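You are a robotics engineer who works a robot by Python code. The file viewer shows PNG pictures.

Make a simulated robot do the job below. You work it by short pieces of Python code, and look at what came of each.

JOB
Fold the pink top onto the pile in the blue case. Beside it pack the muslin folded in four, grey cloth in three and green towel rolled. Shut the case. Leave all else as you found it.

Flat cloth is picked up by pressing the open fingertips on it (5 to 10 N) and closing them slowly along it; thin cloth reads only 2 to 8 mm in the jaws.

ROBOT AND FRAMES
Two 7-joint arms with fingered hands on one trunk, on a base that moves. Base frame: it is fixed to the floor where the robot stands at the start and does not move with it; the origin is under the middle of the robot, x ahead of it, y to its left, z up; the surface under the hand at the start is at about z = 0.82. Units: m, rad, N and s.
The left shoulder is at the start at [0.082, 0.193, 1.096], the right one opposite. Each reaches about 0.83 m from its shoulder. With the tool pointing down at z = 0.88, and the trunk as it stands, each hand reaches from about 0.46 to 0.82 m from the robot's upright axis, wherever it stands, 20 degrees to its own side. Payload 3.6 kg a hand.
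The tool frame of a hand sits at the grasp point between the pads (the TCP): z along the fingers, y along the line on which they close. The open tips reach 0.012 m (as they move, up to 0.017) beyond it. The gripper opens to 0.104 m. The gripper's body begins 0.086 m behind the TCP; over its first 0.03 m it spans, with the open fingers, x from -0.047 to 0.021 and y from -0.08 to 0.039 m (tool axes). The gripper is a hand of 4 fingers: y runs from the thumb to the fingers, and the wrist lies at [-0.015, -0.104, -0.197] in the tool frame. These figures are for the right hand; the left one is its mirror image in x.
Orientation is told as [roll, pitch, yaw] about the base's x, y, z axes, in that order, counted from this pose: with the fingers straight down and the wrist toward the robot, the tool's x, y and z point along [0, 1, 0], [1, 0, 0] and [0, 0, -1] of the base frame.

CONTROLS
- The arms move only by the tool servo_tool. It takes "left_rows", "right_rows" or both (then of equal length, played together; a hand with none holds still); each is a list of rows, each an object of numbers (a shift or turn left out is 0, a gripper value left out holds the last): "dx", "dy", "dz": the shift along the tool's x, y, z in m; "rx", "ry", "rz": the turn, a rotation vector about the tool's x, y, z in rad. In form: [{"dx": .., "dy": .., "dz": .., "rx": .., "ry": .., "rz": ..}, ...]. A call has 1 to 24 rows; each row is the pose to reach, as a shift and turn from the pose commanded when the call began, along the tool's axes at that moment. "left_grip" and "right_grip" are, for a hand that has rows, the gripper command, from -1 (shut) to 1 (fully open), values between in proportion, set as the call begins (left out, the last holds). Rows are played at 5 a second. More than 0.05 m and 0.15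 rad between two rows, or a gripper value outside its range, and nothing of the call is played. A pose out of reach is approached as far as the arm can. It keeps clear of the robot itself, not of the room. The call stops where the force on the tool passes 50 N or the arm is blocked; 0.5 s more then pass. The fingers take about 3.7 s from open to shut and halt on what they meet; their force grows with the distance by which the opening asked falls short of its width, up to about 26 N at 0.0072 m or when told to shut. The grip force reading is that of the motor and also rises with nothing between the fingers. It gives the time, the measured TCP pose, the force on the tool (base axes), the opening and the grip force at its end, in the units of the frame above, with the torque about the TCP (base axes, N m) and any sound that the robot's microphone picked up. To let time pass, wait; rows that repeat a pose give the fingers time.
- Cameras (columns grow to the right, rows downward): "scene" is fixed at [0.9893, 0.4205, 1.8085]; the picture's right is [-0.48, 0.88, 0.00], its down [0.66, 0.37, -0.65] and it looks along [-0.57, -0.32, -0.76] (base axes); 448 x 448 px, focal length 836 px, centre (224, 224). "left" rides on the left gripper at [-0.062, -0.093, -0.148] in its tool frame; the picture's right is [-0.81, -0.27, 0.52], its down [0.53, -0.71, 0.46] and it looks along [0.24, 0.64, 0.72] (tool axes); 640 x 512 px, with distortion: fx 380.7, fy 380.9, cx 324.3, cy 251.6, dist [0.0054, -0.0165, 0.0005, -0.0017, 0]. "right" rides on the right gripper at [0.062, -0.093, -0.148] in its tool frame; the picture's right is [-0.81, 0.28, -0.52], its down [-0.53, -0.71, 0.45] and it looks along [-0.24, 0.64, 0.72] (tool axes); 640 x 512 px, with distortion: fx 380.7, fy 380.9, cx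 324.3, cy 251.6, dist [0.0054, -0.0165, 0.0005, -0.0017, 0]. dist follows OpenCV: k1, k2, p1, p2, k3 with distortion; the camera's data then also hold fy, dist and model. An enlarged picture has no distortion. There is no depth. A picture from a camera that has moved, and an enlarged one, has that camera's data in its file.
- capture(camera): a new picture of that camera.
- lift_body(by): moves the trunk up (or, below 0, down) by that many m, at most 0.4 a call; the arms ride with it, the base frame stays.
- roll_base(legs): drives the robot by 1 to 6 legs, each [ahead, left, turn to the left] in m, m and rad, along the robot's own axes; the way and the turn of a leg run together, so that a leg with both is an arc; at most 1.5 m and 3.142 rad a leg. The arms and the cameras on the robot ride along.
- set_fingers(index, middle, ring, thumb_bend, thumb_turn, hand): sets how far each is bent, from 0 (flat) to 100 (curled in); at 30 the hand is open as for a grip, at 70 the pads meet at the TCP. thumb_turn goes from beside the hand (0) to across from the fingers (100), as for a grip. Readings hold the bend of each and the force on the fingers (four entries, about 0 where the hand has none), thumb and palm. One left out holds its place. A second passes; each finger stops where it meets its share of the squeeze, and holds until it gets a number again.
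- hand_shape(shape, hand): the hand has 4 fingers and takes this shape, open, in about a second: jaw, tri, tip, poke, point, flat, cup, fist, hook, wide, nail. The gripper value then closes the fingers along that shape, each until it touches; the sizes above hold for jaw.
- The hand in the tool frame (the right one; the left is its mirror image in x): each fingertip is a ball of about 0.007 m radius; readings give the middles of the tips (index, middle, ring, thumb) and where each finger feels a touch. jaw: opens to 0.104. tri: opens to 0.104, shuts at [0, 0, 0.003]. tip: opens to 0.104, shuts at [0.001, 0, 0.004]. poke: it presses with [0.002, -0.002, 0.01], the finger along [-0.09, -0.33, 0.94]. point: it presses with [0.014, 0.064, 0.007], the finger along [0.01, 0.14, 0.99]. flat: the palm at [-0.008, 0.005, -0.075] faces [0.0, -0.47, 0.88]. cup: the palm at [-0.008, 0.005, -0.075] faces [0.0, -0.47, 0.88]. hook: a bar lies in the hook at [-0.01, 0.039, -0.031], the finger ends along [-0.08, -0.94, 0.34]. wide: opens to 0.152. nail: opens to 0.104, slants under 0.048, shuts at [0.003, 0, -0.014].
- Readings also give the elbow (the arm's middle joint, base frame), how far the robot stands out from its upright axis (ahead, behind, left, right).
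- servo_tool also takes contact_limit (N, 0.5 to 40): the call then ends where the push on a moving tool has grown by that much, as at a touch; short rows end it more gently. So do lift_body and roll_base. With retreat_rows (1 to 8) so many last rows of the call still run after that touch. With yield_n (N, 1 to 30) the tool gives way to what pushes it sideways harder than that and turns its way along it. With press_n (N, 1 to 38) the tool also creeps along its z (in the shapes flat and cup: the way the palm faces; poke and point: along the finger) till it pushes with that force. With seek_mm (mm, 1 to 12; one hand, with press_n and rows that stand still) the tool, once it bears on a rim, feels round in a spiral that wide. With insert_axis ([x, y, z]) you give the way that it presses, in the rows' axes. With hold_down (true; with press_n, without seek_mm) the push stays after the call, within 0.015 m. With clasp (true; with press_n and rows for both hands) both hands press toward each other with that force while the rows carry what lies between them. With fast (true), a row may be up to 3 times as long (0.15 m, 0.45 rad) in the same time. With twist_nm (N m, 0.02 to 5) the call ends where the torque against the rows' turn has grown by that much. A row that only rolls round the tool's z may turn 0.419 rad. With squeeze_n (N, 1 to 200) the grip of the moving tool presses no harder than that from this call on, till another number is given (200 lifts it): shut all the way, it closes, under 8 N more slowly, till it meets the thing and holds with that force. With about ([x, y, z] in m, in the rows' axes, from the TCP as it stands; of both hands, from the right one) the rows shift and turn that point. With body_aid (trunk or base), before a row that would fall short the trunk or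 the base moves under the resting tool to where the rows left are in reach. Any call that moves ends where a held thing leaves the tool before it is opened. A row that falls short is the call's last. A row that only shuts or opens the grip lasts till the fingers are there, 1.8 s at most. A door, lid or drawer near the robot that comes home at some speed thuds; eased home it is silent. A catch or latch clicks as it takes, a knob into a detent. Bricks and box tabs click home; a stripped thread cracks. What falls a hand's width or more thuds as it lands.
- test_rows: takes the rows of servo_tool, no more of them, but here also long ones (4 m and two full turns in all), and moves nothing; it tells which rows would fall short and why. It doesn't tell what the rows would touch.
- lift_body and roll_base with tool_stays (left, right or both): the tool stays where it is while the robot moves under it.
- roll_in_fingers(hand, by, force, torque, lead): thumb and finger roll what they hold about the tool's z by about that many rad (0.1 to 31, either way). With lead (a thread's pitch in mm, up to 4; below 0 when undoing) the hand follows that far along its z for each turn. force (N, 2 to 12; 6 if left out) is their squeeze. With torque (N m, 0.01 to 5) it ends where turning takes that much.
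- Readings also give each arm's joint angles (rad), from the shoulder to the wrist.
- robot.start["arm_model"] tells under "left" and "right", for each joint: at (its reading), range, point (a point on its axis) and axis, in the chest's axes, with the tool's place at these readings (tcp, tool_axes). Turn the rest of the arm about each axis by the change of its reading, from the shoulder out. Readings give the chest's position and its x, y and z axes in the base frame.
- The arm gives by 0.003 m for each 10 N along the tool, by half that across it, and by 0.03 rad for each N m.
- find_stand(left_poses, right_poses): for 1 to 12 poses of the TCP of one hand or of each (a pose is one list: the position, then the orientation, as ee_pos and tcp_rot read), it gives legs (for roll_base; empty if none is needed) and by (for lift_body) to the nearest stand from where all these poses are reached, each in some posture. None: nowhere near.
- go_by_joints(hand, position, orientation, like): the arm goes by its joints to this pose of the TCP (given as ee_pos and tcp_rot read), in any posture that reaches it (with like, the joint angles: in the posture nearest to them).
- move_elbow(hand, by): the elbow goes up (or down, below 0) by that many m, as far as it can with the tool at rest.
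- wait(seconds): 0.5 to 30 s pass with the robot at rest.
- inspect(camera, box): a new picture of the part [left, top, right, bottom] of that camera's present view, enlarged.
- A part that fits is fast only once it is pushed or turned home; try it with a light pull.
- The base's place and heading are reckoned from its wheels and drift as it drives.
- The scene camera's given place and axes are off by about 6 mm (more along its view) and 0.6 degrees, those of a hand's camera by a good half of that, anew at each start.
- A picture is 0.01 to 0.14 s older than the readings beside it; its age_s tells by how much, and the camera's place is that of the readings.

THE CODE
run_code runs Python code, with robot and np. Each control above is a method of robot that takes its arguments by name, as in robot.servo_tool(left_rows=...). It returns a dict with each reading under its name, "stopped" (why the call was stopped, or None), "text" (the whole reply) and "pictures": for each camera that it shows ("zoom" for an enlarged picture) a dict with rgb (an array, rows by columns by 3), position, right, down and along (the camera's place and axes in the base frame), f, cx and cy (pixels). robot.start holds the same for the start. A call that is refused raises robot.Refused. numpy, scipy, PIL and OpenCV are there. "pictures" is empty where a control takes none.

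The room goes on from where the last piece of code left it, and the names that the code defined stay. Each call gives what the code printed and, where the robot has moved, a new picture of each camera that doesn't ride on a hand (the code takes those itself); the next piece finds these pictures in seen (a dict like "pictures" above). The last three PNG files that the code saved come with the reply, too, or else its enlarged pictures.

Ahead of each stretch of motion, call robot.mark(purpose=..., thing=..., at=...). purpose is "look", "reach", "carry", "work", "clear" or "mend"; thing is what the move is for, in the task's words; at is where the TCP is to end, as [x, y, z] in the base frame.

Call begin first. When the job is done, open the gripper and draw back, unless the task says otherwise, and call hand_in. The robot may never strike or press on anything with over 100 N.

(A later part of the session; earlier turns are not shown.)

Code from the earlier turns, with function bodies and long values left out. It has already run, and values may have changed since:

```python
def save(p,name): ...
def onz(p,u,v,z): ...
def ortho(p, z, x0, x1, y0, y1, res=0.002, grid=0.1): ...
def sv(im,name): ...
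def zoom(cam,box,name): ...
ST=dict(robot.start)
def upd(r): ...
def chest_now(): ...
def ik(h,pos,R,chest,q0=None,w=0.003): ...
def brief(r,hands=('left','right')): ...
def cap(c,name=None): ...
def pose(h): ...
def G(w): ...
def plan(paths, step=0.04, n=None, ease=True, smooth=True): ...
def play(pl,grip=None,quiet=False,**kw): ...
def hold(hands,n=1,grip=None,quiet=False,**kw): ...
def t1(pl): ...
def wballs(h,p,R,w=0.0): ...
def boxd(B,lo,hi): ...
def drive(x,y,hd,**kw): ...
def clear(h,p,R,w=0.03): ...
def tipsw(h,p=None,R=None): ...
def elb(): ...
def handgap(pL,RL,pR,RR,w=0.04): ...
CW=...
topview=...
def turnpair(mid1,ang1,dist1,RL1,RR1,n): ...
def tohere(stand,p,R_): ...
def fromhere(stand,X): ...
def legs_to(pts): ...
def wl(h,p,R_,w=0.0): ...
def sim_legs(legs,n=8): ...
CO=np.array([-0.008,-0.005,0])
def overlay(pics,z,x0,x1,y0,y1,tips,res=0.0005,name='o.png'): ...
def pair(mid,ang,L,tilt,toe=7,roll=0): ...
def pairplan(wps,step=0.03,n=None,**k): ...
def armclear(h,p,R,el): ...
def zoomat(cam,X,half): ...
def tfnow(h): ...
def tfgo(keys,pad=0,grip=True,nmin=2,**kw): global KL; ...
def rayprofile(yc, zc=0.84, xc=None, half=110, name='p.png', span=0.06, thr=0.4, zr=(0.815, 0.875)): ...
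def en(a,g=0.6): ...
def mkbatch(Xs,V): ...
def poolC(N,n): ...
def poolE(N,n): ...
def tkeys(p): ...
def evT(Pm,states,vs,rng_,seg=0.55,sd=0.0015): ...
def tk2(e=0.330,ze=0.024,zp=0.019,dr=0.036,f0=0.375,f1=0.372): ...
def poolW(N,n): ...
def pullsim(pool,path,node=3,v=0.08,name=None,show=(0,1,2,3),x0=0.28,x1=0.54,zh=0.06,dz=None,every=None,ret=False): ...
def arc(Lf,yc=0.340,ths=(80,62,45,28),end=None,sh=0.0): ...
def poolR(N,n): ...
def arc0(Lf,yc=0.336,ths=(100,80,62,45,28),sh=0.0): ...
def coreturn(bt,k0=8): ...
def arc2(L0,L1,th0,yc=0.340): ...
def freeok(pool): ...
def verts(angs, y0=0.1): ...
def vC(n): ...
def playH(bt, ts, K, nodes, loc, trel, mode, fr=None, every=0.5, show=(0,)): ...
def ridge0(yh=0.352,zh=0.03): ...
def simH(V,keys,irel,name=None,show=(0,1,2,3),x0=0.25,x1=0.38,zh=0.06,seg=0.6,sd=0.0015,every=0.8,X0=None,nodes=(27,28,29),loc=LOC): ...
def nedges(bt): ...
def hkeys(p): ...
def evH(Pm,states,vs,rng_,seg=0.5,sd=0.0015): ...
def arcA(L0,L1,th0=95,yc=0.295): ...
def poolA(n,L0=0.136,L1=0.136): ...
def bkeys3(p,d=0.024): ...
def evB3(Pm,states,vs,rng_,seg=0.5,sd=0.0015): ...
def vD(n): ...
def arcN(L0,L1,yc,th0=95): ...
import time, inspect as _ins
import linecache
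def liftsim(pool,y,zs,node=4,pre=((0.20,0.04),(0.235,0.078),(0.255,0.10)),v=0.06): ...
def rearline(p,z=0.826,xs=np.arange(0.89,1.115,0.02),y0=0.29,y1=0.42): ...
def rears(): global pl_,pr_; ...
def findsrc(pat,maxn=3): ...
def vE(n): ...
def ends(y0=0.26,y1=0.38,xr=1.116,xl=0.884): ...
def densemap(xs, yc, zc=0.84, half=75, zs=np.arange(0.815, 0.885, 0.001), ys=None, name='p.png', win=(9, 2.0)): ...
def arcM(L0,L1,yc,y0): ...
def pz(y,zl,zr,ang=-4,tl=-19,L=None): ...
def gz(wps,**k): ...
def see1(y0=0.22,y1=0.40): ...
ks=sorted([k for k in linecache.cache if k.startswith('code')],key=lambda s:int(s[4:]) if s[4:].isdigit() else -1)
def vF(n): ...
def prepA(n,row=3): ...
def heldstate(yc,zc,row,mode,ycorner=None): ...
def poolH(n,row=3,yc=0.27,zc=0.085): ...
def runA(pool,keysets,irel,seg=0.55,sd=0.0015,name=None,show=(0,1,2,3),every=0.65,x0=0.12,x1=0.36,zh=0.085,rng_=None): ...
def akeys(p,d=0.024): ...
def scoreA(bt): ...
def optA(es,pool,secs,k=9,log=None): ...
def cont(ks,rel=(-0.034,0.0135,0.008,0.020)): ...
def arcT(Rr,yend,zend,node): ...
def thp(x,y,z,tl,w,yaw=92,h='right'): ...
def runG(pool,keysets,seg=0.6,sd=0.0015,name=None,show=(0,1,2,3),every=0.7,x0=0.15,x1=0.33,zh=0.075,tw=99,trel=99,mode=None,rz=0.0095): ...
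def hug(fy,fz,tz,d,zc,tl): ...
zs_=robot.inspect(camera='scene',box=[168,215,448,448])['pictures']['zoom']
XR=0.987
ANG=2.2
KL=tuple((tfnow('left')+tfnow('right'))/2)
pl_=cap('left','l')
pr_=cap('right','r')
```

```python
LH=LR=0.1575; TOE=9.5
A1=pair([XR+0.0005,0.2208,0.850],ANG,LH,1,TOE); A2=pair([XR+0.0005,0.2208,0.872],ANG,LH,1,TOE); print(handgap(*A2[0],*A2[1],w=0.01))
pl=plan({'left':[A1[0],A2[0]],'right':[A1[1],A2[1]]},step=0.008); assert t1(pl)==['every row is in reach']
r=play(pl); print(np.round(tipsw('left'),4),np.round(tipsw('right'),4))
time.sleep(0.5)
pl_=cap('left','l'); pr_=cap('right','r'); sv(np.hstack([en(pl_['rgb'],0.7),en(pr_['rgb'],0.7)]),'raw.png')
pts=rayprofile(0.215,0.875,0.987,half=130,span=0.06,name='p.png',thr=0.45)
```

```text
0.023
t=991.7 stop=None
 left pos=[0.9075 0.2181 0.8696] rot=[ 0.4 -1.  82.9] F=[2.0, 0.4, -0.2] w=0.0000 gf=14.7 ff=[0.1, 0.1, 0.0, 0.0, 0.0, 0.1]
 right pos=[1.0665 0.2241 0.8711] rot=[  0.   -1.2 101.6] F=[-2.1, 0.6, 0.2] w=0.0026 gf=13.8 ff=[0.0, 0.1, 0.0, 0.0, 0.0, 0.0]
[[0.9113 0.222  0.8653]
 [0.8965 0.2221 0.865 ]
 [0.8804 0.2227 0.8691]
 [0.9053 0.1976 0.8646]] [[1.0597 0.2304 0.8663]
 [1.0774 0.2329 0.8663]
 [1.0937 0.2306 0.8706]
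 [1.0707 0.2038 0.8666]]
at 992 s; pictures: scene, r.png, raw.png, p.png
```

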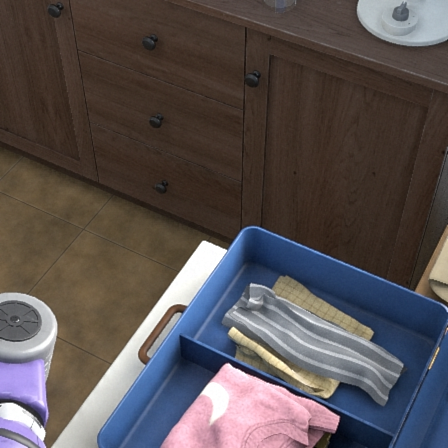

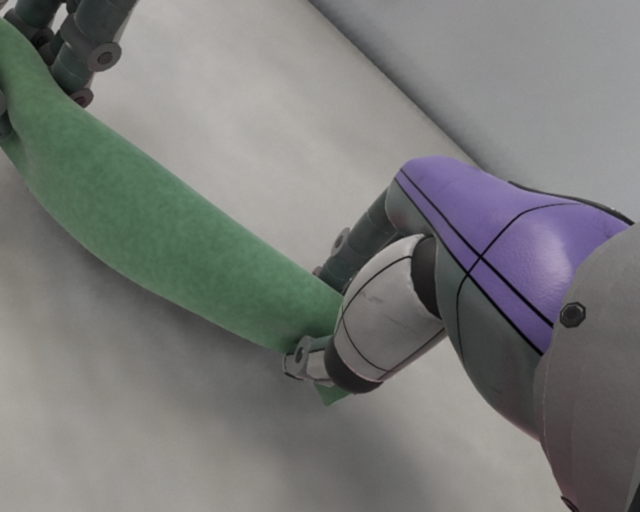

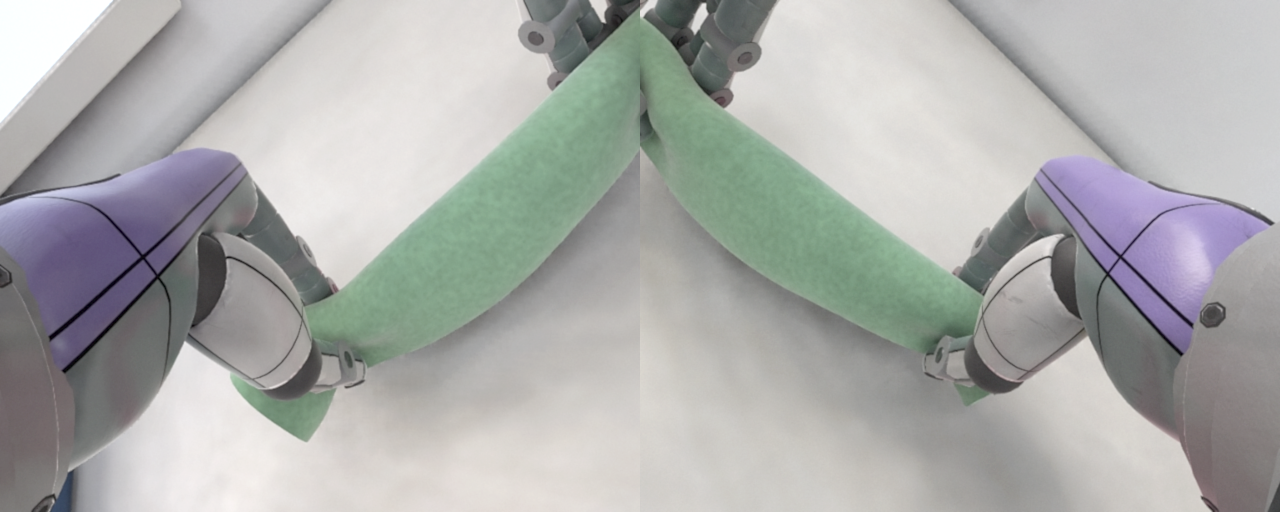

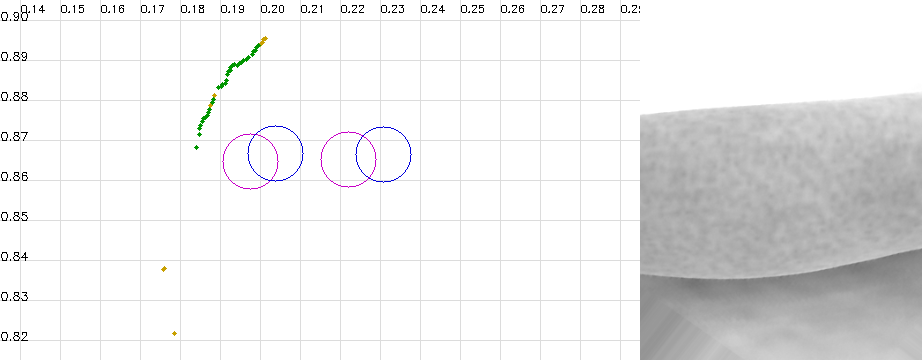

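```python
import inspect as _ins
import linecache
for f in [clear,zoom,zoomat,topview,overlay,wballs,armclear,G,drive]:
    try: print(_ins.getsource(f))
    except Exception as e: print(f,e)
print(CW)
print({k:ST[k] for k in ST if k not in ('text',)})
pl_=cap('left','l'); pr_=cap('right','r'); s_=cap('scene','s')
```

```text
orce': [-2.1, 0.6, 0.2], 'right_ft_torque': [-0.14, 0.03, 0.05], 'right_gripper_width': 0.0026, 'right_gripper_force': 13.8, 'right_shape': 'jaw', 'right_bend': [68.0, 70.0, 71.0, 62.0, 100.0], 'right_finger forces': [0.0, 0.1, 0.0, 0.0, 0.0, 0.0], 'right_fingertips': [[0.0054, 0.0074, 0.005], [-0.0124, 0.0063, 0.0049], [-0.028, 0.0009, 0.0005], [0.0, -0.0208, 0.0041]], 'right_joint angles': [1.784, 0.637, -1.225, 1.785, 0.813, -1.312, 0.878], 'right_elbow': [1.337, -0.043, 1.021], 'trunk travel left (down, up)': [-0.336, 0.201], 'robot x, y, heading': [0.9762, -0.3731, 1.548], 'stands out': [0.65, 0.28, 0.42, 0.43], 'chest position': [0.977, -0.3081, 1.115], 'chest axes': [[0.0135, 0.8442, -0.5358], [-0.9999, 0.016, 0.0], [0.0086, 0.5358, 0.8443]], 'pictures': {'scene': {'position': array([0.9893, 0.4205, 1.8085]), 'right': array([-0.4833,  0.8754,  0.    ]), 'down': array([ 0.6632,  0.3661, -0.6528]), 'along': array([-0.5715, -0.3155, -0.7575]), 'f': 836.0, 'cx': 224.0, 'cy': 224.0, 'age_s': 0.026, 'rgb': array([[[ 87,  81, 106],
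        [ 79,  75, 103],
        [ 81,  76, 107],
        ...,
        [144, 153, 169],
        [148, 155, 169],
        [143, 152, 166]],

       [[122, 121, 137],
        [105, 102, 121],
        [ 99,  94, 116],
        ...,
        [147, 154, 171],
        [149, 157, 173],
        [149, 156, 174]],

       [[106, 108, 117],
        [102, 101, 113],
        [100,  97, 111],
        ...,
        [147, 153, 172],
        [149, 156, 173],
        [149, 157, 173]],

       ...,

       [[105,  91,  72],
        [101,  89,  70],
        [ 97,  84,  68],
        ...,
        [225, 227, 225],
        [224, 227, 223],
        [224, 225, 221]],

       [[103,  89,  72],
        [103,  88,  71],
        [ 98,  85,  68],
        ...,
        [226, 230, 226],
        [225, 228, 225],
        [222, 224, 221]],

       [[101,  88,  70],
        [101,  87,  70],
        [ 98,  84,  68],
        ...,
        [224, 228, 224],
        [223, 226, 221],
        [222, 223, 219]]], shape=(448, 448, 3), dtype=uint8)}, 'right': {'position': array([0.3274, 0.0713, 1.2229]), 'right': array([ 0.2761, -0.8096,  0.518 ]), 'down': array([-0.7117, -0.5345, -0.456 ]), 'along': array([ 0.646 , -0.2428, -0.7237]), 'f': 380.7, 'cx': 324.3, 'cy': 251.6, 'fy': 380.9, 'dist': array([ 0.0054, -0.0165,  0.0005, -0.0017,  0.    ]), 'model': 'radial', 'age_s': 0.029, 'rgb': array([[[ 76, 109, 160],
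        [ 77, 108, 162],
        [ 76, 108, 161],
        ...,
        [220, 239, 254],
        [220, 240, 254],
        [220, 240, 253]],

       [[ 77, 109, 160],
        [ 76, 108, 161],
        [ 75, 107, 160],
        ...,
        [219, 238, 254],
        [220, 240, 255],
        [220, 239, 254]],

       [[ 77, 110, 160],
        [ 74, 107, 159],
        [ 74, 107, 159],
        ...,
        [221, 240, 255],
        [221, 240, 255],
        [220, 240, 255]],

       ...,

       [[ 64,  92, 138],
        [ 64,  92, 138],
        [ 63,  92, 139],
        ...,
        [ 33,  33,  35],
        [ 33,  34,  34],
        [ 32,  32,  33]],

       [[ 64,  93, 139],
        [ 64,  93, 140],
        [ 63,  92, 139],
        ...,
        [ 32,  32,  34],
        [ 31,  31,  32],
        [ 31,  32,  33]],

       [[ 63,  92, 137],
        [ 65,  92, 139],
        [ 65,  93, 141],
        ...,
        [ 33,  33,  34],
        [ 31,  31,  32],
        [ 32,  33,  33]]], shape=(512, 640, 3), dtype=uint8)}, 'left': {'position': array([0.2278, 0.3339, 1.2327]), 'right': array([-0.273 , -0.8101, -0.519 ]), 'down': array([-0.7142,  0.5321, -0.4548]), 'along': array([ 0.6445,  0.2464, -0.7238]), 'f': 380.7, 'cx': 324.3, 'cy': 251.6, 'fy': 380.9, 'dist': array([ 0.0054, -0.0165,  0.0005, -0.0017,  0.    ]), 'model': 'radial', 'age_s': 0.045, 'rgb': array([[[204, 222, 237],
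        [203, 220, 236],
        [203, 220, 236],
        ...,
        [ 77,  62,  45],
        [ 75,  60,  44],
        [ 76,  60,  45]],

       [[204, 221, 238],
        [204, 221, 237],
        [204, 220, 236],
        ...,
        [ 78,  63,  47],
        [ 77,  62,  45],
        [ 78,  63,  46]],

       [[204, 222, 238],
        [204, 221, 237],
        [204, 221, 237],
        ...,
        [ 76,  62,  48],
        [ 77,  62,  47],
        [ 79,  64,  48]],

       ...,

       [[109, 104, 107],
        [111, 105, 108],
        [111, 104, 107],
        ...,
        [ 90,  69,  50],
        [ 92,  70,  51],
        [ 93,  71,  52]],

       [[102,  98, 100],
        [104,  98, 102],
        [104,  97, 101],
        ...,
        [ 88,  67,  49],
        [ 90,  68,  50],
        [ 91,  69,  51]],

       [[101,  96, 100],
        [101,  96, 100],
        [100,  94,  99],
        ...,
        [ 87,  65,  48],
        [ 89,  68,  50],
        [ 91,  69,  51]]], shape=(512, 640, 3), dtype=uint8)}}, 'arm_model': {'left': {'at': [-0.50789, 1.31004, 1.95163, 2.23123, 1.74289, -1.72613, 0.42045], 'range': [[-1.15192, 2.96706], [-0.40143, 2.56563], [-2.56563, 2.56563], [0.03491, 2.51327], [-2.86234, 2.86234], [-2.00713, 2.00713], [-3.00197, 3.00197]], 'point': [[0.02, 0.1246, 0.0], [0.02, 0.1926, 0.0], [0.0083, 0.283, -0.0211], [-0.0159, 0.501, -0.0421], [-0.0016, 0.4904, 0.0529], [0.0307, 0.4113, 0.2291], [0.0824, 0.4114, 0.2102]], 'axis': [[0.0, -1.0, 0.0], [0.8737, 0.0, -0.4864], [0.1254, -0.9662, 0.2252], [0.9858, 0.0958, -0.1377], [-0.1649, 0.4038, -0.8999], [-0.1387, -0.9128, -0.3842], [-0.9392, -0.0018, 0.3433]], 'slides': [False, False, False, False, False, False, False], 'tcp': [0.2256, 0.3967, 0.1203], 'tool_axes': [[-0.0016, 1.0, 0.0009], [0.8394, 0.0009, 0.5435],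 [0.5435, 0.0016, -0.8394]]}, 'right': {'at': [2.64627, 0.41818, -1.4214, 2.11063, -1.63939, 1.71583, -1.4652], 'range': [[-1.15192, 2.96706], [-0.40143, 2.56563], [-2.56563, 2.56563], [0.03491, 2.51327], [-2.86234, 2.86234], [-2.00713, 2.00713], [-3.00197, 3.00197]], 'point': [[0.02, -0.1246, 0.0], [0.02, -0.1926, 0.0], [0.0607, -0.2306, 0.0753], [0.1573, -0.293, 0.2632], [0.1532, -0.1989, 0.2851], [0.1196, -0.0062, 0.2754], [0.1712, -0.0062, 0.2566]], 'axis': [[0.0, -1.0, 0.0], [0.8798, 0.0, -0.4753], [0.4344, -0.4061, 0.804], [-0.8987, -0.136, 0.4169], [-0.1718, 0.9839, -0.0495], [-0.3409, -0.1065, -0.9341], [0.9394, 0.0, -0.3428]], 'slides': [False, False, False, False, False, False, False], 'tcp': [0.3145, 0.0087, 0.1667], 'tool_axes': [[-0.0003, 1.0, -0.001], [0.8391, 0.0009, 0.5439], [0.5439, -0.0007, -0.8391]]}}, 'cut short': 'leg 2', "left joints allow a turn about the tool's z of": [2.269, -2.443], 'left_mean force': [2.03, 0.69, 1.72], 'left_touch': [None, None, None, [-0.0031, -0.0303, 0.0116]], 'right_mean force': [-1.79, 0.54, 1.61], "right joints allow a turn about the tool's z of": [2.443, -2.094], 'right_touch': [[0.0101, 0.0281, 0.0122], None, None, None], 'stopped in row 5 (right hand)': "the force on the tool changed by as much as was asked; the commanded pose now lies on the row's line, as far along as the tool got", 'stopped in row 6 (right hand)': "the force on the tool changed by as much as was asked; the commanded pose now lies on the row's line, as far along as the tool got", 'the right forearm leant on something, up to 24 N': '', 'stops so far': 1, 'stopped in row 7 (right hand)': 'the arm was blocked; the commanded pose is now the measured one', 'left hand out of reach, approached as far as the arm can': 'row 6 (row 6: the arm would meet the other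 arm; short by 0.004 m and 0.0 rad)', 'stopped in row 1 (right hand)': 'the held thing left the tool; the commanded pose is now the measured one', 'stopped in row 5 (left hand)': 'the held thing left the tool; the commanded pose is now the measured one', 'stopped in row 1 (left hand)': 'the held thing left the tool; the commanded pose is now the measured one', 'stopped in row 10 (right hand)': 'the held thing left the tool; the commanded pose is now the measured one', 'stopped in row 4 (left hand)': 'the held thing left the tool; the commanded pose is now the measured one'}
at 992 s; pictures: l.png, r.png, s.png
```

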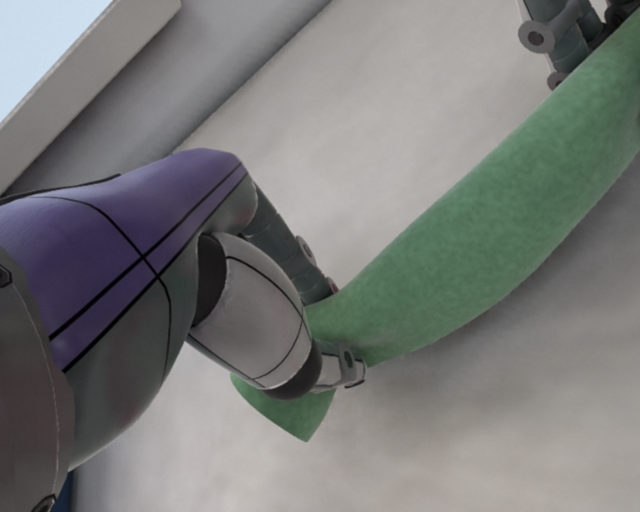

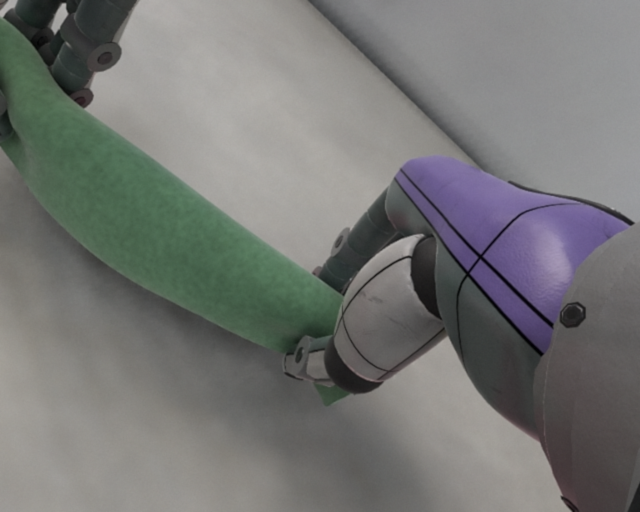

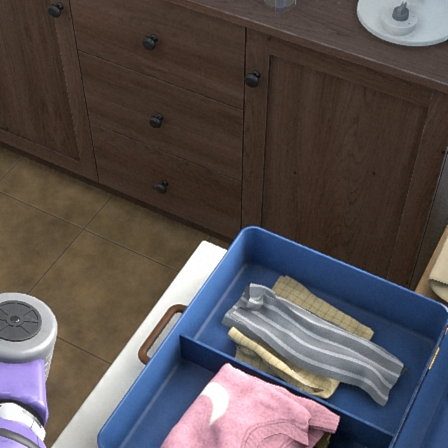

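```python
print(CW, CO)
s_=zoom('scene',[168,215,448,448],'s')
```

```text
{'L': ((0.255, 0.07, 0.8), (0.266, 0.385, 0.906)), 'R': ((0.644, 0.07, 0.8), (0.656, 0.385, 0.906)), 'F': ((0.255, 0.07, 0.8), (0.656, 0.081, 0.906)), 'B': ((0.255, 0.371, 0.8), (0.656, 0.385, 0.906)), 'D': ((0.453, 0.07, 0.8), (0.465, 0.385, 0.885))} [-0.008 -0.005  0.   ]
at 992 s; pictures: s.png
```

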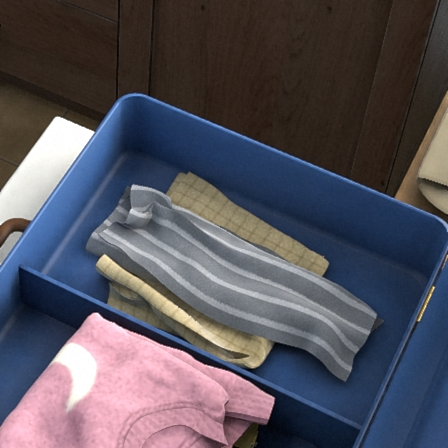

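```python
def zpl(stand,wps,L=0.1565,toe=9.3,ang=90):
    out={'left':[],'right':[]}
    for x,y,z,tl in wps:
        (a,Ra),(b,Rb)=pair([x,y,z],ang,L,tl,toe)
        out['left'].append(tohere(stand,a,Ra)); out['right'].append(tohere(stand,b,Rb))
    return out
print(pose('left'),pose('right'))
for stand in [(0.79,-0.24,132),(0.82,-0.24,135),(0.79,-0.22,140),(0.75,-0.24,132),(0.83,-0.22,145)]:
    for tl in [0,-12,-22]:
        w=zpl(stand,[(0.415,0.217,0.99,0),(0.418,0.217,0.92,tl*0.6),(0.42,0.217,0.862,tl)])
        d_=w['right'][0][0]-w['left'][0][0]
        pl=turnpair((w['right'][0][0]+w['left'][0][0])/2,np.degrees(np.arctan2(d_[1],d_[0])),0.1565,w['left'][0][1],w['right'][0][1],8)
        for h in pl: pl[h]+=w[h][1:]
        print(stand,tl,t1(pl))
```

```text
(array([0.9075, 0.2181, 0.8696]), array([[-0.9923,  0.1235, -0.0048],
       [ 0.1234,  0.9922,  0.0177],
       [ 0.007 ,  0.017 , -0.9998]])) (array([1.0665, 0.2241, 0.8711]), array([[-0.9796, -0.2008, -0.0042],
       [-0.2008,  0.9794,  0.0206],
       [ 0.    ,  0.021 , -0.9998]]))
(0.79, -0.24, 132) 0 ['every row is in reach']
(0.79, -0.24, 132) -12 ['every row is in reach']
(0.79, -0.24, 132) -22 ['every row is in reach']
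(0.82, -0.24, 135) 0 ['every row is in reach']
(0.82, -0.24, 135) -12 ['every row is in reach']
(0.82, -0.24, 135) -22 ['every row is in reach']
(0.79, -0.22, 140) 0 ['every row is in reach']
(0.79, -0.22, 140) -12 ['every row is in reach']
(0.79, -0.22, 140) -22 ['every row is in reach']
(0.75, -0.24, 132) 0 ['every row is in reach']
(0.75, -0.24, 132) -12 ['every row is in reach']
(0.75, -0.24, 132) -22 ['every row is in reach']
(0.83, -0.22, 145) 0 ['every row is in reach']
(0.83, -0.22, 145) -12 ['every row is in reach']
(0.83, -0.22, 145) -22 ['every row is in reach']
at 992 s; pictures: scene
```

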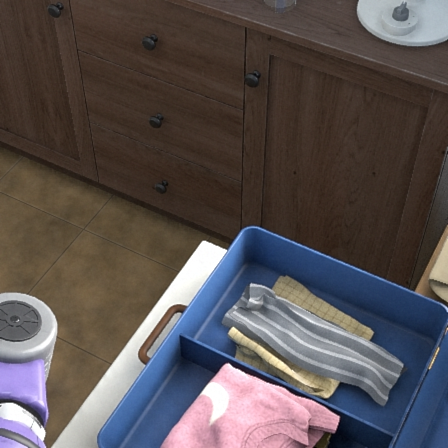

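```python
def lidd(B):
    c,s=np.cos(np.radians(100)),np.sin(np.radians(100)); Y=B[:,1]-0.383; Zz=B[:,2]-0.905
    L=np.c_[B[:,0],c*Y-s*Zz,s*Y+c*Zz,B[:,3]]
    return boxd(L,[0.255,-0.335,0],[0.656,0,0.037]).min()
def foreB(h,p,R_,el):
    s=-1 if h=='left' else 1
    wr=p+R_@np.array([-0.015*s,-0.104,-0.197])
    return np.array([np.r_[wr+(el-wr)*t,0.048+0.022*t**2] for t in np.linspace(0,1,9)])
for stand in [(0.79,-0.24,132),(0.75,-0.24,132),(0.76,-0.25,125),(0.82,-0.24,135)]:
  for tl in [-5,-18]:
    w=zpl(stand,[(0.415,0.217,0.99,0),(0.418,0.217,0.92,tl*0.6),(0.42,0.217,0.862,tl)])
    d_=w['right'][0][0]-w['left'][0][0]
    pl=turnpair((w['right'][0][0]+w['left'][0][0])/2,np.degrees(np.arctan2(d_[1],d_[0])),0.1565,w['left'][0][1],w['right'][0][1],8)
    for h in pl: pl[h]+=w[h][1:]
    print(stand,tl)
    for h in pl:
        q=None
        for i,(p,R_) in enumerate(pl[h]):
            q,e,er,el=ik(h,p,R_,chest_now(),q)
            if i in (7,9):
                X_,Zr=fromhere(stand,p); E_,_=fromhere(stand,el)
                print('  ',h,i,np.round(q,2),round(e,3),'el',np.round(E_,2),'lid fore %.3f'%lidd(foreB(h,X_-CO,Zr@R_,E_-CO)),armclear(h,X_-CO,Zr@R_,E_-CO),wl(h,X_,Zr@R_,0.015))
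    print('   gap',handgap(*pl['left'][-1],*pl['right'][-1],0.015))
```

```text
(0.79, -0.24, 132) -5
   left 7 [ 2.3   0.28 -1.5   1.74  1.16 -1.98  2.  ] 0.0 el [ 0.34 -0.12  1.16] lid fore 0.268 [0.22  0.879 0.287] {'L': 0.15, 'R': 0.213, 'F': 0.085, 'B': 0.226, 'D': 0.096, 'lid': 0.21}
   left 9 [ 2.08  0.31 -1.62  1.76  1.02 -1.79  2.09] 0.0 el [ 0.34 -0.13  1.09] lid fore 0.247 [0.113 0.86  0.199] {'L': 0.108, 'R': 0.15, 'F': 0.026, 'B': 0.196, 'D': -0.005, 'lid': 0.19}
   right 7 [ 2.02  0.48 -1.05  1.2   1.51 -1.35 -0.34] 0.0 el [0.77 0.25 1.08] lid fore 0.051 [0.151 0.58  0.195] {'L': 0.15, 'R': 0.213, 'F': 0.219, 'B': 0.089, 'D': 0.096, 'lid': 0.059}
   right 9 [ 1.84  0.47 -1.13  1.17  1.43 -1.22 -0.4 ] 0.0 el [0.78 0.24 1.03] lid fore 0.030 [0.085 0.563 0.141] {'L': 0.108, 'R': 0.15, 'F': 0.189, 'B': 0.033, 'D': -0.005, 'lid': 0.038}
   gap 0.021
(0.79, -0.24, 132) -18
   left 7 [ 2.3   0.28 -1.5   1.74  1.16 -1.98  2.  ] 0.0 el [ 0.34 -0.12  1.16] lid fore 0.268 [0.22  0.879 0.287] {'L': 0.15, 'R': 0.213, 'F': 0.085, 'B': 0.226, 'D': 0.096, 'lid': 0.21}
   left 9 [ 2.03  0.39 -1.51  1.7   1.15 -1.69  1.97] 0.0 el [ 0.32 -0.15  1.07] lid fore 0.249 [0.124 0.91  0.205] {'L': 0.102, 'R': 0.19, 'F': 0.023, 'B': 0.201, 'D': -0.001, 'lid': 0.193}
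   right 7 [ 2.02  0.48 -1.05  1.2   1.51 -1.35 -0.34] 0.0 el [0.77 0.25 1.08] lid fore 0.051 [0.151 0.58  0.195] {'L': 0.15, 'R': 0.213, 'F': 0.219, 'B': 0.089, 'D': 0.096, 'lid': 0.059}
   right 9 [ 1.95  0.3  -1.21  0.9   1.42 -1.41 -0.44] 0.0 el [0.72 0.22 1.06] lid fore 0.033 [0.095 0.621 0.166] {'L': 0.102, 'R': 0.19, 'F': 0.193, 'B': 0.031, 'D': -0.001, 'lid': 0.041}
   gap 0.021
(0.75, -0.24, 132) -5
   left 7 [ 2.35  0.2  -1.54  1.77  1.25 -1.98  2.12] 0.0 el [ 0.32 -0.11  1.17] lid fore 0.268 [0.226 0.879 0.297] {'L': 0.15, 'R': 0.213, 'F': 0.085, 'B': 0.226, 'D': 0.096, 'lid': 0.21}
   left 9 [ 2.13  0.23 -1.68  1.79  1.09 -1.8   2.21] 0.0 el [ 0.31 -0.11  1.1 ] lid fore 0.247 [0.113 0.86  0.199] {'L': 0.108, 'R': 0.15, 'F': 0.026, 'B': 0.196, 'D': -0.005, 'lid': 0.19}
   right 7 [ 1.99  0.62 -1.03  1.37  1.54 -1.36 -0.3 ] 0.0 el [0.77 0.26 1.08] lid fore 0.051 [0.146 0.577 0.189] {'L': 0.15, 'R': 0.213, 'F': 0.219, 'B': 0.089, 'D': 0.096, 'lid': 0.059}
   right 9 [ 1.8   0.61 -1.12  1.35  1.45 -1.22 -0.36] 0.0 el [0.78 0.25 1.03] lid fore 0.030 [0.083 0.559 0.137] {'L': 0.108, 'R': 0.15, 'F': 0.189, 'B': 0.033, 'D': -0.005, 'lid': 0.038}
   gap 0.021
(0.75, -0.24, 132) -18
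   left 7 [ 2.35  0.2  -1.54  1.77  1.25 -1.98  2.12] 0.0 el [ 0.32 -0.11  1.17] lid fore 0.268 [0.226 0.879 0.297] {'L': 0.15, 'R': 0.213, 'F': 0.085, 'B': 0.226, 'D': 0.096, 'lid': 0.21}
   left 9 [ 2.08  0.33 -1.58  1.76  1.2  -1.68  2.1 ] 0.0 el [ 0.29 -0.13  1.09] lid fore 0.249 [0.126 0.91  0.21 ] {'L': 0.102, 'R': 0.19, 'F': 0.023, 'B': 0.201, 'D': -0.001, 'lid': 0.193}
   right 7 [ 1.99  0.62 -1.03  1.37  1.54 -1.36 -0.3 ] 0.0 el [0.77 0.26 1.08] lid fore 0.051 [0.146 0.577 0.189] {'L': 0.15, 'R': 0.213, 'F': 0.219, 'B': 0.089, 'D': 0.096, 'lid': 0.059}
   right 9 [ 1.91  0.46 -1.21  1.14  1.44 -1.42 -0.36] 0.0 el [0.73 0.24 1.05] lid fore 0.033 [0.09  0.613 0.158] {'L': 0.102, 'R': 0.19, 'F': 0.193, 'B': 0.031, 'D': -0.001, 'lid': 0.041}
   gap 0.021
(0.76, -0.25, 125) -5
   left 7 [ 2.38  0.36 -1.58  1.83  1.28 -1.98  2.15] 0.0 el [ 0.32 -0.1   1.18] lid fore 0.268 [0.227 0.879 0.299] {'L': 0.15, 'R': 0.213, 'F': 0.085, 'B': 0.226, 'D': 0.096, 'lid': 0.21}
   left 9 [ 2.15  0.39 -1.71  1.85  1.11 -1.79  2.24] 0.0 el [ 0.31 -0.1   1.11] lid fore 0.247 [0.113 0.86  0.199] {'L': 0.108, 'R': 0.15, 'F': 0.026, 'B': 0.196, 'D': -0.005, 'lid': 0.19}
   right 7 [ 2.03  0.37 -1.05  1.12  1.53 -1.36 -0.42] 0.0 el [0.77 0.22 1.09] lid fore 0.051 [0.151 0.587 0.198] {'L': 0.15, 'R': 0.213, 'F': 0.219, 'B': 0.089, 'D': 0.096, 'lid': 0.059}
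   right 9 [ 1.85  0.36 -1.14  1.1   1.45 -1.24 -0.48] 0.0 el [0.77 0.22 1.03] lid fore 0.030 [0.085 0.571 0.142] {'L': 0.108, 'R': 0.15, 'F': 0.189, 'B': 0.033, 'D': -0.005, 'lid': 0.038}
   gap 0.021
(0.76, -0.25, 125) -18
   left 7 [ 2.38  0.36 -1.58  1.83  1.28 -1.98  2.15] 0.0 el [ 0.32 -0.1   1.18] lid fore 0.268 [0.227 0.879 0.299] {'L': 0.15, 'R': 0.213, 'F': 0.085, 'B': 0.226, 'D': 0.096, 'lid': 0.21}
   left 9 [ 2.11  0.49 -1.61  1.82  1.22 -1.66  2.13] 0.0 el [ 0.29 -0.13  1.09] lid fore 0.249 [0.126 0.91  0.212] {'L': 0.102, 'R': 0.19, 'F': 0.023, 'B': 0.201, 'D': -0.001, 'lid': 0.193}
   right 7 [ 2.03  0.37 -1.05  1.12  1.53 -1.36 -0.42] 0.0 el [0.77 0.22 1.09] lid fore 0.051 [0.151 0.587 0.198] {'L': 0.15, 'R': 0.213, 'F': 0.219, 'B': 0.089, 'D': 0.096, 'lid': 0.059}
   right 9 [ 1.96  0.17 -1.22  0.8   1.43 -1.41 -0.53] 0.0 el [0.71 0.2  1.06] lid fore 0.033 [0.097 0.632 0.17 ] {'L': 0.102, 'R': 0.19, 'F': 0.193, 'B': 0.031, 'D': -0.001, 'lid': 0.041}
   gap 0.021
(0.82, -0.24, 135) -5
   left 7 [ 2.23  0.25 -1.42  1.66  1.05 -1.98  1.86] 0.0 el [ 0.37 -0.14  1.14] lid fore 0.268 [0.213 0.879 0.275] {'L': 0.15, 'R': 0.213, 'F': 0.085, 'B': 0.226, 'D': 0.096, 'lid': 0.21}
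   left 9 [ 2.01  0.29 -1.54  1.67  0.93 -1.79  1.94] 0.0 el [ 0.37 -0.15  1.07] lid fore 0.247 [0.112 0.86  0.194] {'L': 0.108, 'R': 0.15, 'F': 0.026, 'B': 0.196, 'D': -0.005, 'lid': 0.19}
   right 7 [ 2.03  0.47 -1.04  1.12  1.49 -1.35 -0.36] 0.0 el [0.77 0.24 1.09] lid fore 0.051 [0.154 0.58  0.198] {'L': 0.15, 'R': 0.213, 'F': 0.219, 'B': 0.089, 'D': 0.096, 'lid': 0.059}
   right 9 [ 1.85  0.46 -1.12  1.09  1.42 -1.21 -0.41] 0.0 el [0.78 0.23 1.03] lid fore 0.030 [0.087 0.564 0.144] {'L': 0.108, 'R': 0.15, 'F': 0.189, 'B': 0.033, 'D': -0.005, 'lid': 0.038}
   gap 0.021
(0.82, -0.24, 135) -18
   left 7 [ 2.23  0.25 -1.42  1.66  1.05 -1.98  1.86] 0.0 el [ 0.37 -0.14  1.14] lid fore 0.268 [0.213 0.879 0.275] {'L': 0.15, 'R': 0.213, 'F': 0.085, 'B': 0.226, 'D': 0.096, 'lid': 0.21}
   left 9 [ 1.97  0.34 -1.42  1.6   1.08 -1.71  1.83] 0.0 el [ 0.36 -0.16  1.06] lid fore 0.249 [0.12  0.91  0.196] {'L': 0.102, 'R': 0.19, 'F': 0.023, 'B': 0.201, 'D': -0.001, 'lid': 0.193}
   right 7 [ 2.03  0.47 -1.04  1.12  1.49 -1.35 -0.36] 0.0 el [0.77 0.24 1.09] lid fore 0.051 [0.154 0.58  0.198] {'L': 0.15, 'R': 0.213, 'F': 0.219, 'B': 0.089, 'D': 0.096, 'lid': 0.059}
   right 9 [ 1.96  0.26 -1.19  0.77  1.41 -1.4  -0.48] 0.0 el [0.72 0.21 1.06] lid fore 0.033 [0.099 0.626 0.172] {'L': 0.102, 'R': 0.19, 'F': 0.193, 'B': 0.031, 'D': -0.001, 'lid': 0.041}
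   gap 0.021
at 992 s; pictures: none, as the robot has not moved
```

```python
stand=(0.78,-0.24,132)
w=zpl(stand,[(0.408,0.205,0.978,-3)])
d_=w['right'][0][0]-w['left'][0][0]
pl=turnpair((w['right'][0][0]+w['left'][0][0])/2,np.degrees(np.arctan2(d_[1],d_[0])),0.1565,w['left'][0][1],w['right'][0][1],10)
print([handgap(*pl['left'][i],*pl['right'][i],0.015) for i in range(10)])
tt=t1(pl); print(tt)
# check the drive with the planned end poses
def check_legs2(legs,poses):
    rows=[]
    for sd in sim_legs(legs):
        o=[np.round(sd,2)]
        for h in ['left','right']:
            p,R_=poses[h]; X_,Zr=fromhere(sd,p); c=clear(h,X_-CO,Zr@R_,0.02); o+= [np.round(X_,3),c[:2]]
        rows.append(o)
    return rows
legs=legs_to([stand]); print(legs)
for o in check_legs2(legs,{h:pl[h][-1] for h in pl}): print(*o)
```

```text
[0.024, 0.023, 0.022, 0.021, 0.021, 0.021, 0.021, 0.021, 0.021, 0.021]
['every row is in reach']
[[0.19768679953446897, 0.141011299477891, 0.7558346126325151]]
[ 0.96 -0.35 94.11] [0.89  0.169 0.978] [0.208 0.279] [0.986 0.293 0.978] [0.305 0.302]
[ 0.94 -0.33 99.52] [0.821 0.183 0.978] [0.148 0.221] [0.905 0.315 0.978] [0.229 0.218]
[  0.92  -0.31 104.93] [0.751 0.19  0.978] [0.095 0.178] [0.822 0.329 0.978] [0.156 0.136]
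[  0.89  -0.29 110.35] [0.68  0.19  0.978] [0.061 0.164] [0.738 0.336 0.978] [0.091 0.051]
[  0.86  -0.27 115.76] [0.61  0.184 0.978] [0.06  0.173] [0.654 0.334 0.978] [0.06  0.015]
[  0.84  -0.26 121.17] [0.541 0.171 0.978] [0.06  0.189] [0.571 0.325 0.978] [0.06  0.028]
[  0.81  -0.25 126.59] [0.474 0.152 0.978] [0.06  0.205] [0.488 0.308 0.978] [0.06  0.049]
[  0.78  -0.24 132.  ] [0.408 0.127 0.978] [0.06  0.221] [0.408 0.283 0.978] [0.06 0.07]
at 992 s; pictures: scene
```

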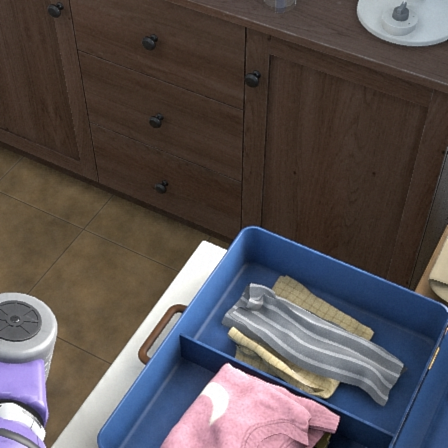

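```python
legs=legs_to([(0.875,-0.345,115),stand]); print(legs)
rows=check_legs2(legs,{h:pl[h][-1] for h in pl})
mn=min(min(o[2][1],o[4][1]) for o in rows); print('min lid',mn)
for o in rows[::2]: print(*o)
if mn>0.055 and 'every' in tt[0]:
    robot.mark(purpose='carry',thing='green towel',at=[0.412,0.135,0.862])
    r=play(pl); elb()
    pl_=cap('left','l'); pr_=cap('right','r')
```

```text
[[0.048704254197175015, 0.09409985762028689, 0.45912863979347884], [0.14050685144695108, 0.02134397539566424, 0.2967059728390362]]
min lid 0.07
[ 0.96 -0.37 91.98] [0.915 0.153 0.978] [0.231 0.306] [1.016 0.273 0.978] [0.334 0.336]
[ 0.94 -0.36 98.56] [0.832 0.154 0.978] [0.157 0.25 ] [0.918 0.285 0.978] [0.241 0.241]
[  0.91  -0.35 105.14] [0.748 0.145 0.978] [0.093 0.219] [0.819 0.285 0.978] [0.153 0.148]
[  0.89  -0.35 111.71] [0.666 0.127 0.978] [0.06  0.227] [0.721 0.274 0.978] [0.08  0.082]
[  0.86  -0.33 117.13] [0.6   0.12  0.978] [0.06  0.238] [0.64  0.271 0.978] [0.06  0.079]
[  0.84  -0.3  121.38] [0.545 0.127 0.978] [0.06  0.233] [0.574 0.281 0.978] [0.06  0.072]
[  0.82  -0.28 125.63] [0.49  0.13  0.978] [0.06  0.229] [0.508 0.285 0.978] [0.06 0.07]
[  0.79  -0.25 129.88] [0.435 0.129 0.978] [0.06  0.223] [0.441 0.285 0.978] [0.06  0.071]
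t=994.1 stop=None
 left pos=[0.9565 0.1486 0.9785] rot=[ -0.7   3.  127.2] F=[0.2, 1.2, -0.2] w=0.0000 gf=13.6 ff=[0.1, 0.0, 0.0, 0.1, 0.0, 0.0]
 right pos=[1.0646 0.2631 0.9787] rot=[  0.2   3.1 146.1] F=[-0.2, -0.1, 0.2] w=0.0000 gf=14.0 ff=[0.0, 0.0, 0.0, 0.1, 0.0, 0.0]
elbows [0.718, 0.017, 1.134] [1.296, -0.008, 1.085]
at 994 s; pictures: scene, l.png, r.png
```

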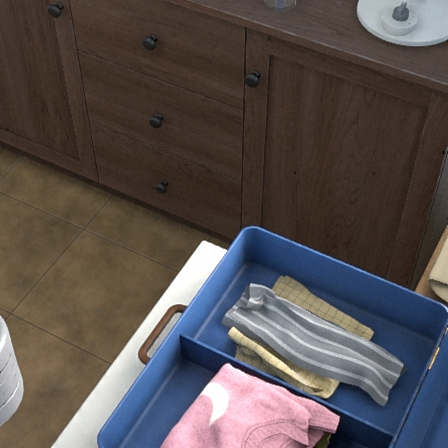

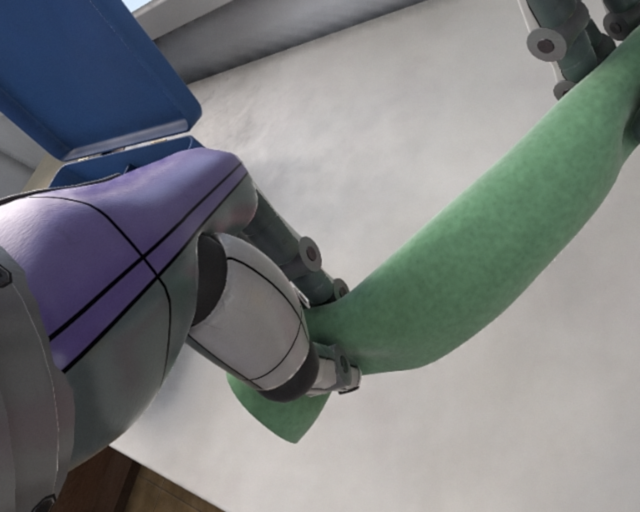

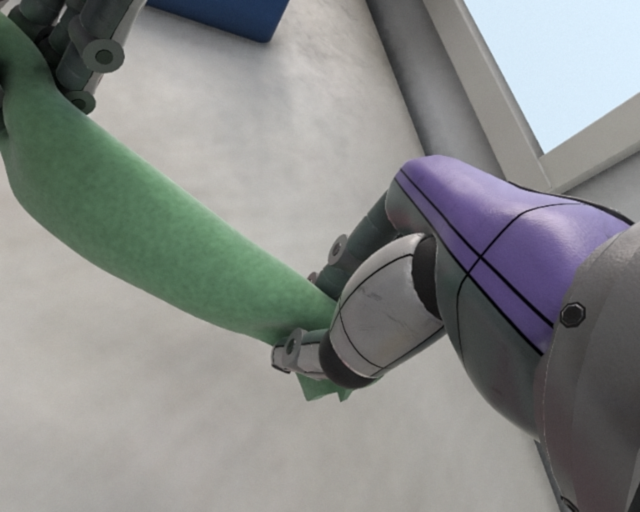

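```python
print(ST['left_fingertips'],ST['right_fingertips'])
r=upd(robot.roll_base(legs=legs)); print(ST['robot x, y, heading'],r['stopped']); elb(); brief(r)
print(ST['left_fingertips'],ST['right_fingertips'])
pl_=cap('left','l'); pr_=cap('right','r')
```

```text
[[-0.0093, 0.0018, 0.0041], [0.0129, 0.0026, 0.005], [0.0278, 0.0023, 0.002], [0.0042, -0.0229, 0.004]] [[0.0059, 0.0067, 0.0046], [-0.0104, 0.0035, 0.0051], [-0.0272, -0.0003, 0.0], [0.006, -0.02, 0.0038]]
[0.7817, -0.2447, 2.341] None
elbows [0.324, -0.154, 1.134] [0.749, 0.238, 1.085]
t=997.3 stop=None
 left pos=[0.3988 0.1094 0.9782] rot=[ -0.8   3.  172.2] F=[-1.3, 3.1, -0.4] w=0.0000 gf=13.4 ff=[0.0, 0.0, 0.0, 0.0, 0.0, 0.1]
 right pos=[0.3942 0.2653 0.9776] rot=[   0.4    3.2 -168.9] F=[0.2, -1.9, 0.4] w=0.0000 gf=13.6 ff=[0.0, 0.0, 0.0, 0.0, 0.0, 0.0]
[[-0.0093, 0.0018, 0.0041], [0.0129, 0.0026, 0.005], [0.0286, 0.0008, 0.0006], [0.0056, -0.0233, 0.0045]] [[0.0012, 0.0053, 0.004], [-0.0122, -0.0008, 0.0046], [-0.0272, -0.0003, 0.0], [0.0101, -0.019, 0.0043]]
at 997 s; pictures: scene, l.png, r.png
```

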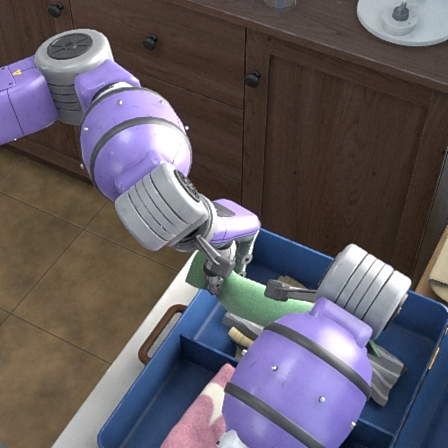

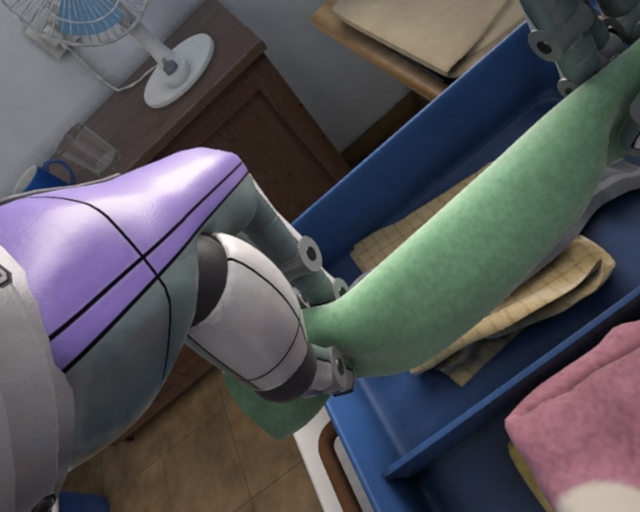

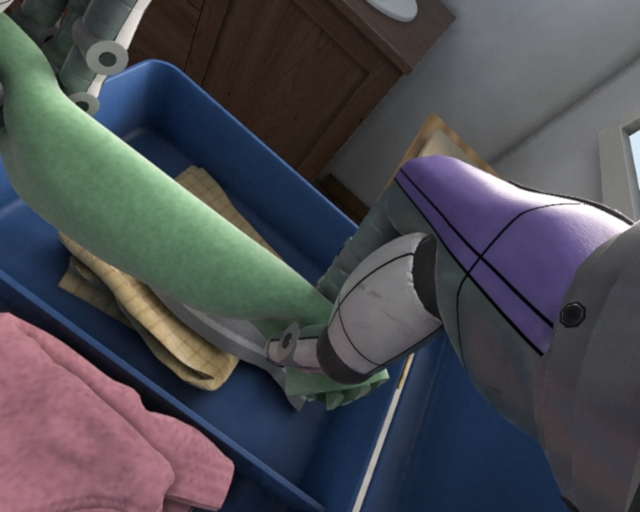

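```python
print('divider L',[np.round(onz(pl_,u,v,0.877),3).tolist() for u,v in [(387,474),(480,412),(560,357),(638,304)]])
print('divider R',[np.round(onz(pr_,u,v,0.877),3).tolist() for u,v in [(2,277),(100,349),(200,421),(322,509)]])
print('front rim L',[np.round(onz(pl_,u,v,0.904),3).tolist() for u,v in [(328,405),(350,455),(376,509)]])
print('left rim L',[np.round(onz(pl_,u,v,0.904),3).tolist() for u,v in [(294,222),(400,130),(520,27)]])
print('left rim R',[np.round(onz(pr_,u,v,0.904),3).tolist() for u,v in [(170,64),(260,140),(355,222)]])
print('hinge R',[np.round(onz(pr_,u,v,0.905),3).tolist() for u,v in [(398,392),(356,509)]])
ims=[ortho(p,0.877,0.24,0.54,0.02,0.42,0.0006,0.05) for p in (pl_,pr_)]
sv(np.hstack([en(i,0.7) for i in ims]),'o.png')
za=zoomat('right',pose('right')[0]+[0,0.03,0],70); save(za,'a.png')
zb=zoomat('left',pose('left')[0]+[0,-0.02,0],80); save(zb,'b.png')
```

```text
divider L [[0.449, 0.067, 0.877], [0.449, 0.136, 0.877], [0.449, 0.191, 0.877], [0.449, 0.241, 0.877]]
divider R [[0.444, 0.124, 0.877], [0.442, 0.189, 0.877], [0.44, 0.261, 0.877], [0.436, 0.358, 0.877]]
front rim L [[0.403, 0.062, 0.904], [0.435, 0.062, 0.904], [0.464, 0.063, 0.904]]
left rim L [[0.254, 0.104, 0.904], [0.251, 0.221, 0.904], [0.249, 0.341, 0.904]]
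left rim R [[0.261, 0.07, 0.904], [0.256, 0.159, 0.904], [0.251, 0.263, 0.904]]
hinge R [[0.352, 0.361, 0.905], [0.431, 0.363, 0.905]]
at 997 s; pictures: o.png, a.png, b.png
```

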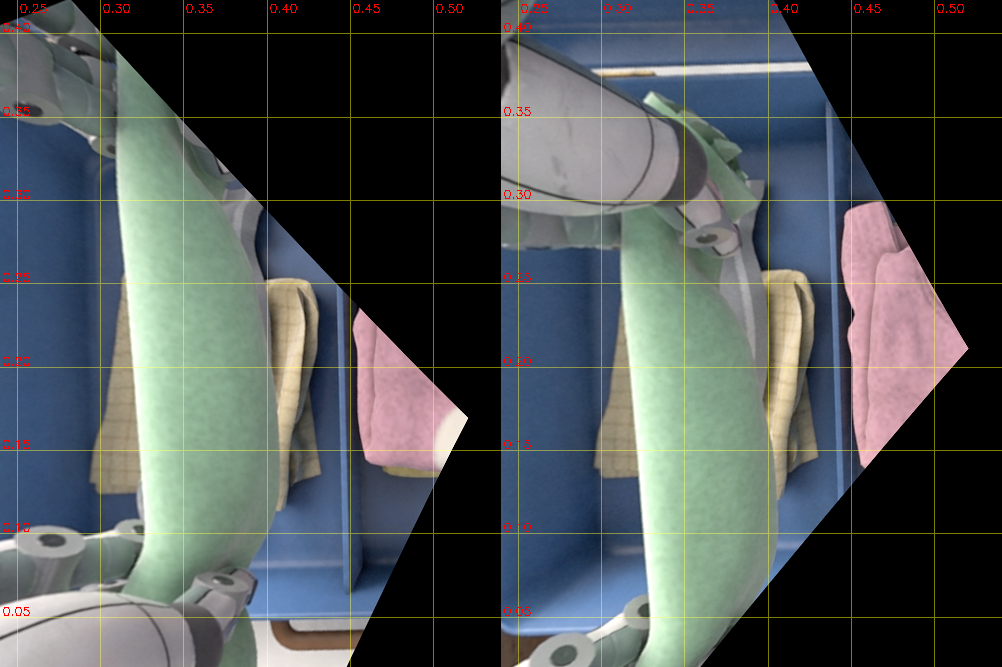

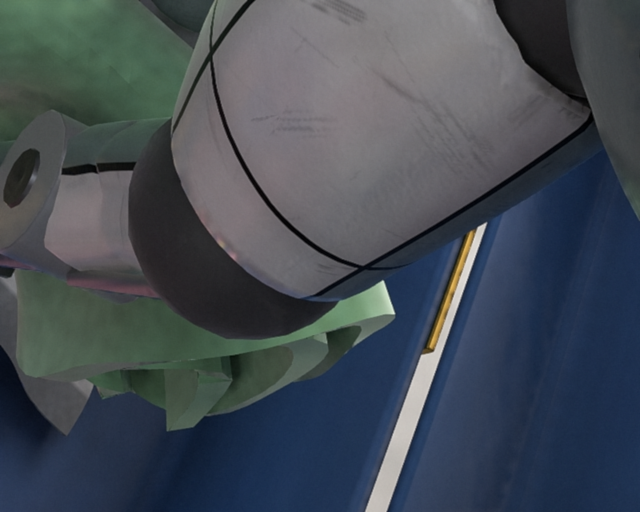

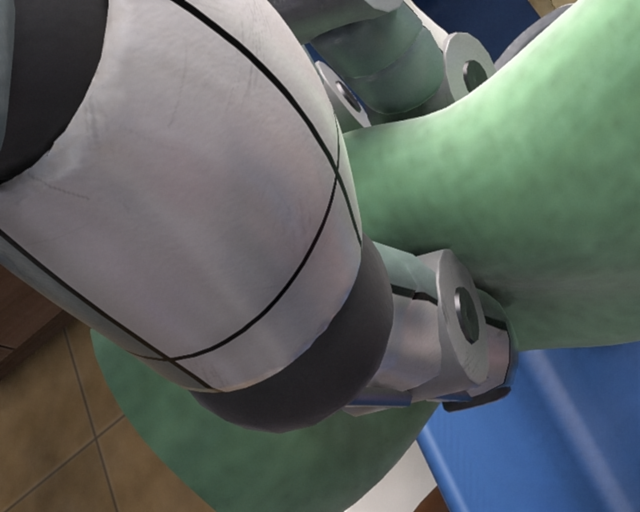

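```python
CO=np.array([-0.012,-0.012,0])
LH=0.1555
pl=pairplan([([0.398,0.206,0.945],91.5,LH,-7,9.3),([0.400,0.2125,0.893],91.5,LH,-13,9.3)],step=0.022)
tt=t1(pl); print(tt)
for h in pl: print(h,wl(h,*pl[h][-1],0.015))
fin=pair([0.399,0.2125,0.865],91.5,LH,-17,9.3)
print(wl('left',*fin[0],0.02),wl('right',*fin[1],0.02),handgap(*fin[0],*fin[1],0.02))
if 'every' in tt[0]:
    r=play(pl); elb()
    pl_=cap('left','l'); pr_=cap('right','r')
```

```text
['every row is in reach']
left {'L': 0.091, 'R': 0.203, 'F': 0.031, 'B': 0.2, 'D': 0.018, 'lid': 0.192}
right {'L': 0.086, 'R': 0.207, 'F': 0.195, 'B': 0.036, 'D': 0.022, 'lid': 0.042}
{'L': 0.086, 'R': 0.202, 'F': 0.026, 'B': 0.199, 'D': 0.012, 'lid': 0.189} {'L': 0.081, 'R': 0.203, 'F': 0.194, 'B': 0.031, 'D': 0.016, 'lid': 0.038} 0.02
t=998.8 stop=None
 left pos=[0.4015 0.1351 0.8934] rot=[ -1.8  12.6 171.9] F=[-1.2, 1.2, -0.3] w=0.0000 gf=13.7 ff=[0.0, 0.0, 0.0, 0.0, 0.0, 0.1]
 right pos=[0.3979 0.2897 0.8931] rot=[   2.2   12.6 -168.9] F=[0.4, -0.8, 0.3] w=0.0000 gf=13.8 ff=[0.0, 0.1, 0.0, 0.0, 0.1, 0.0]
elbows [0.324, -0.151, 1.12] [0.72, 0.223, 1.065]
at 999 s; pictures: scene, l.png, r.png
```

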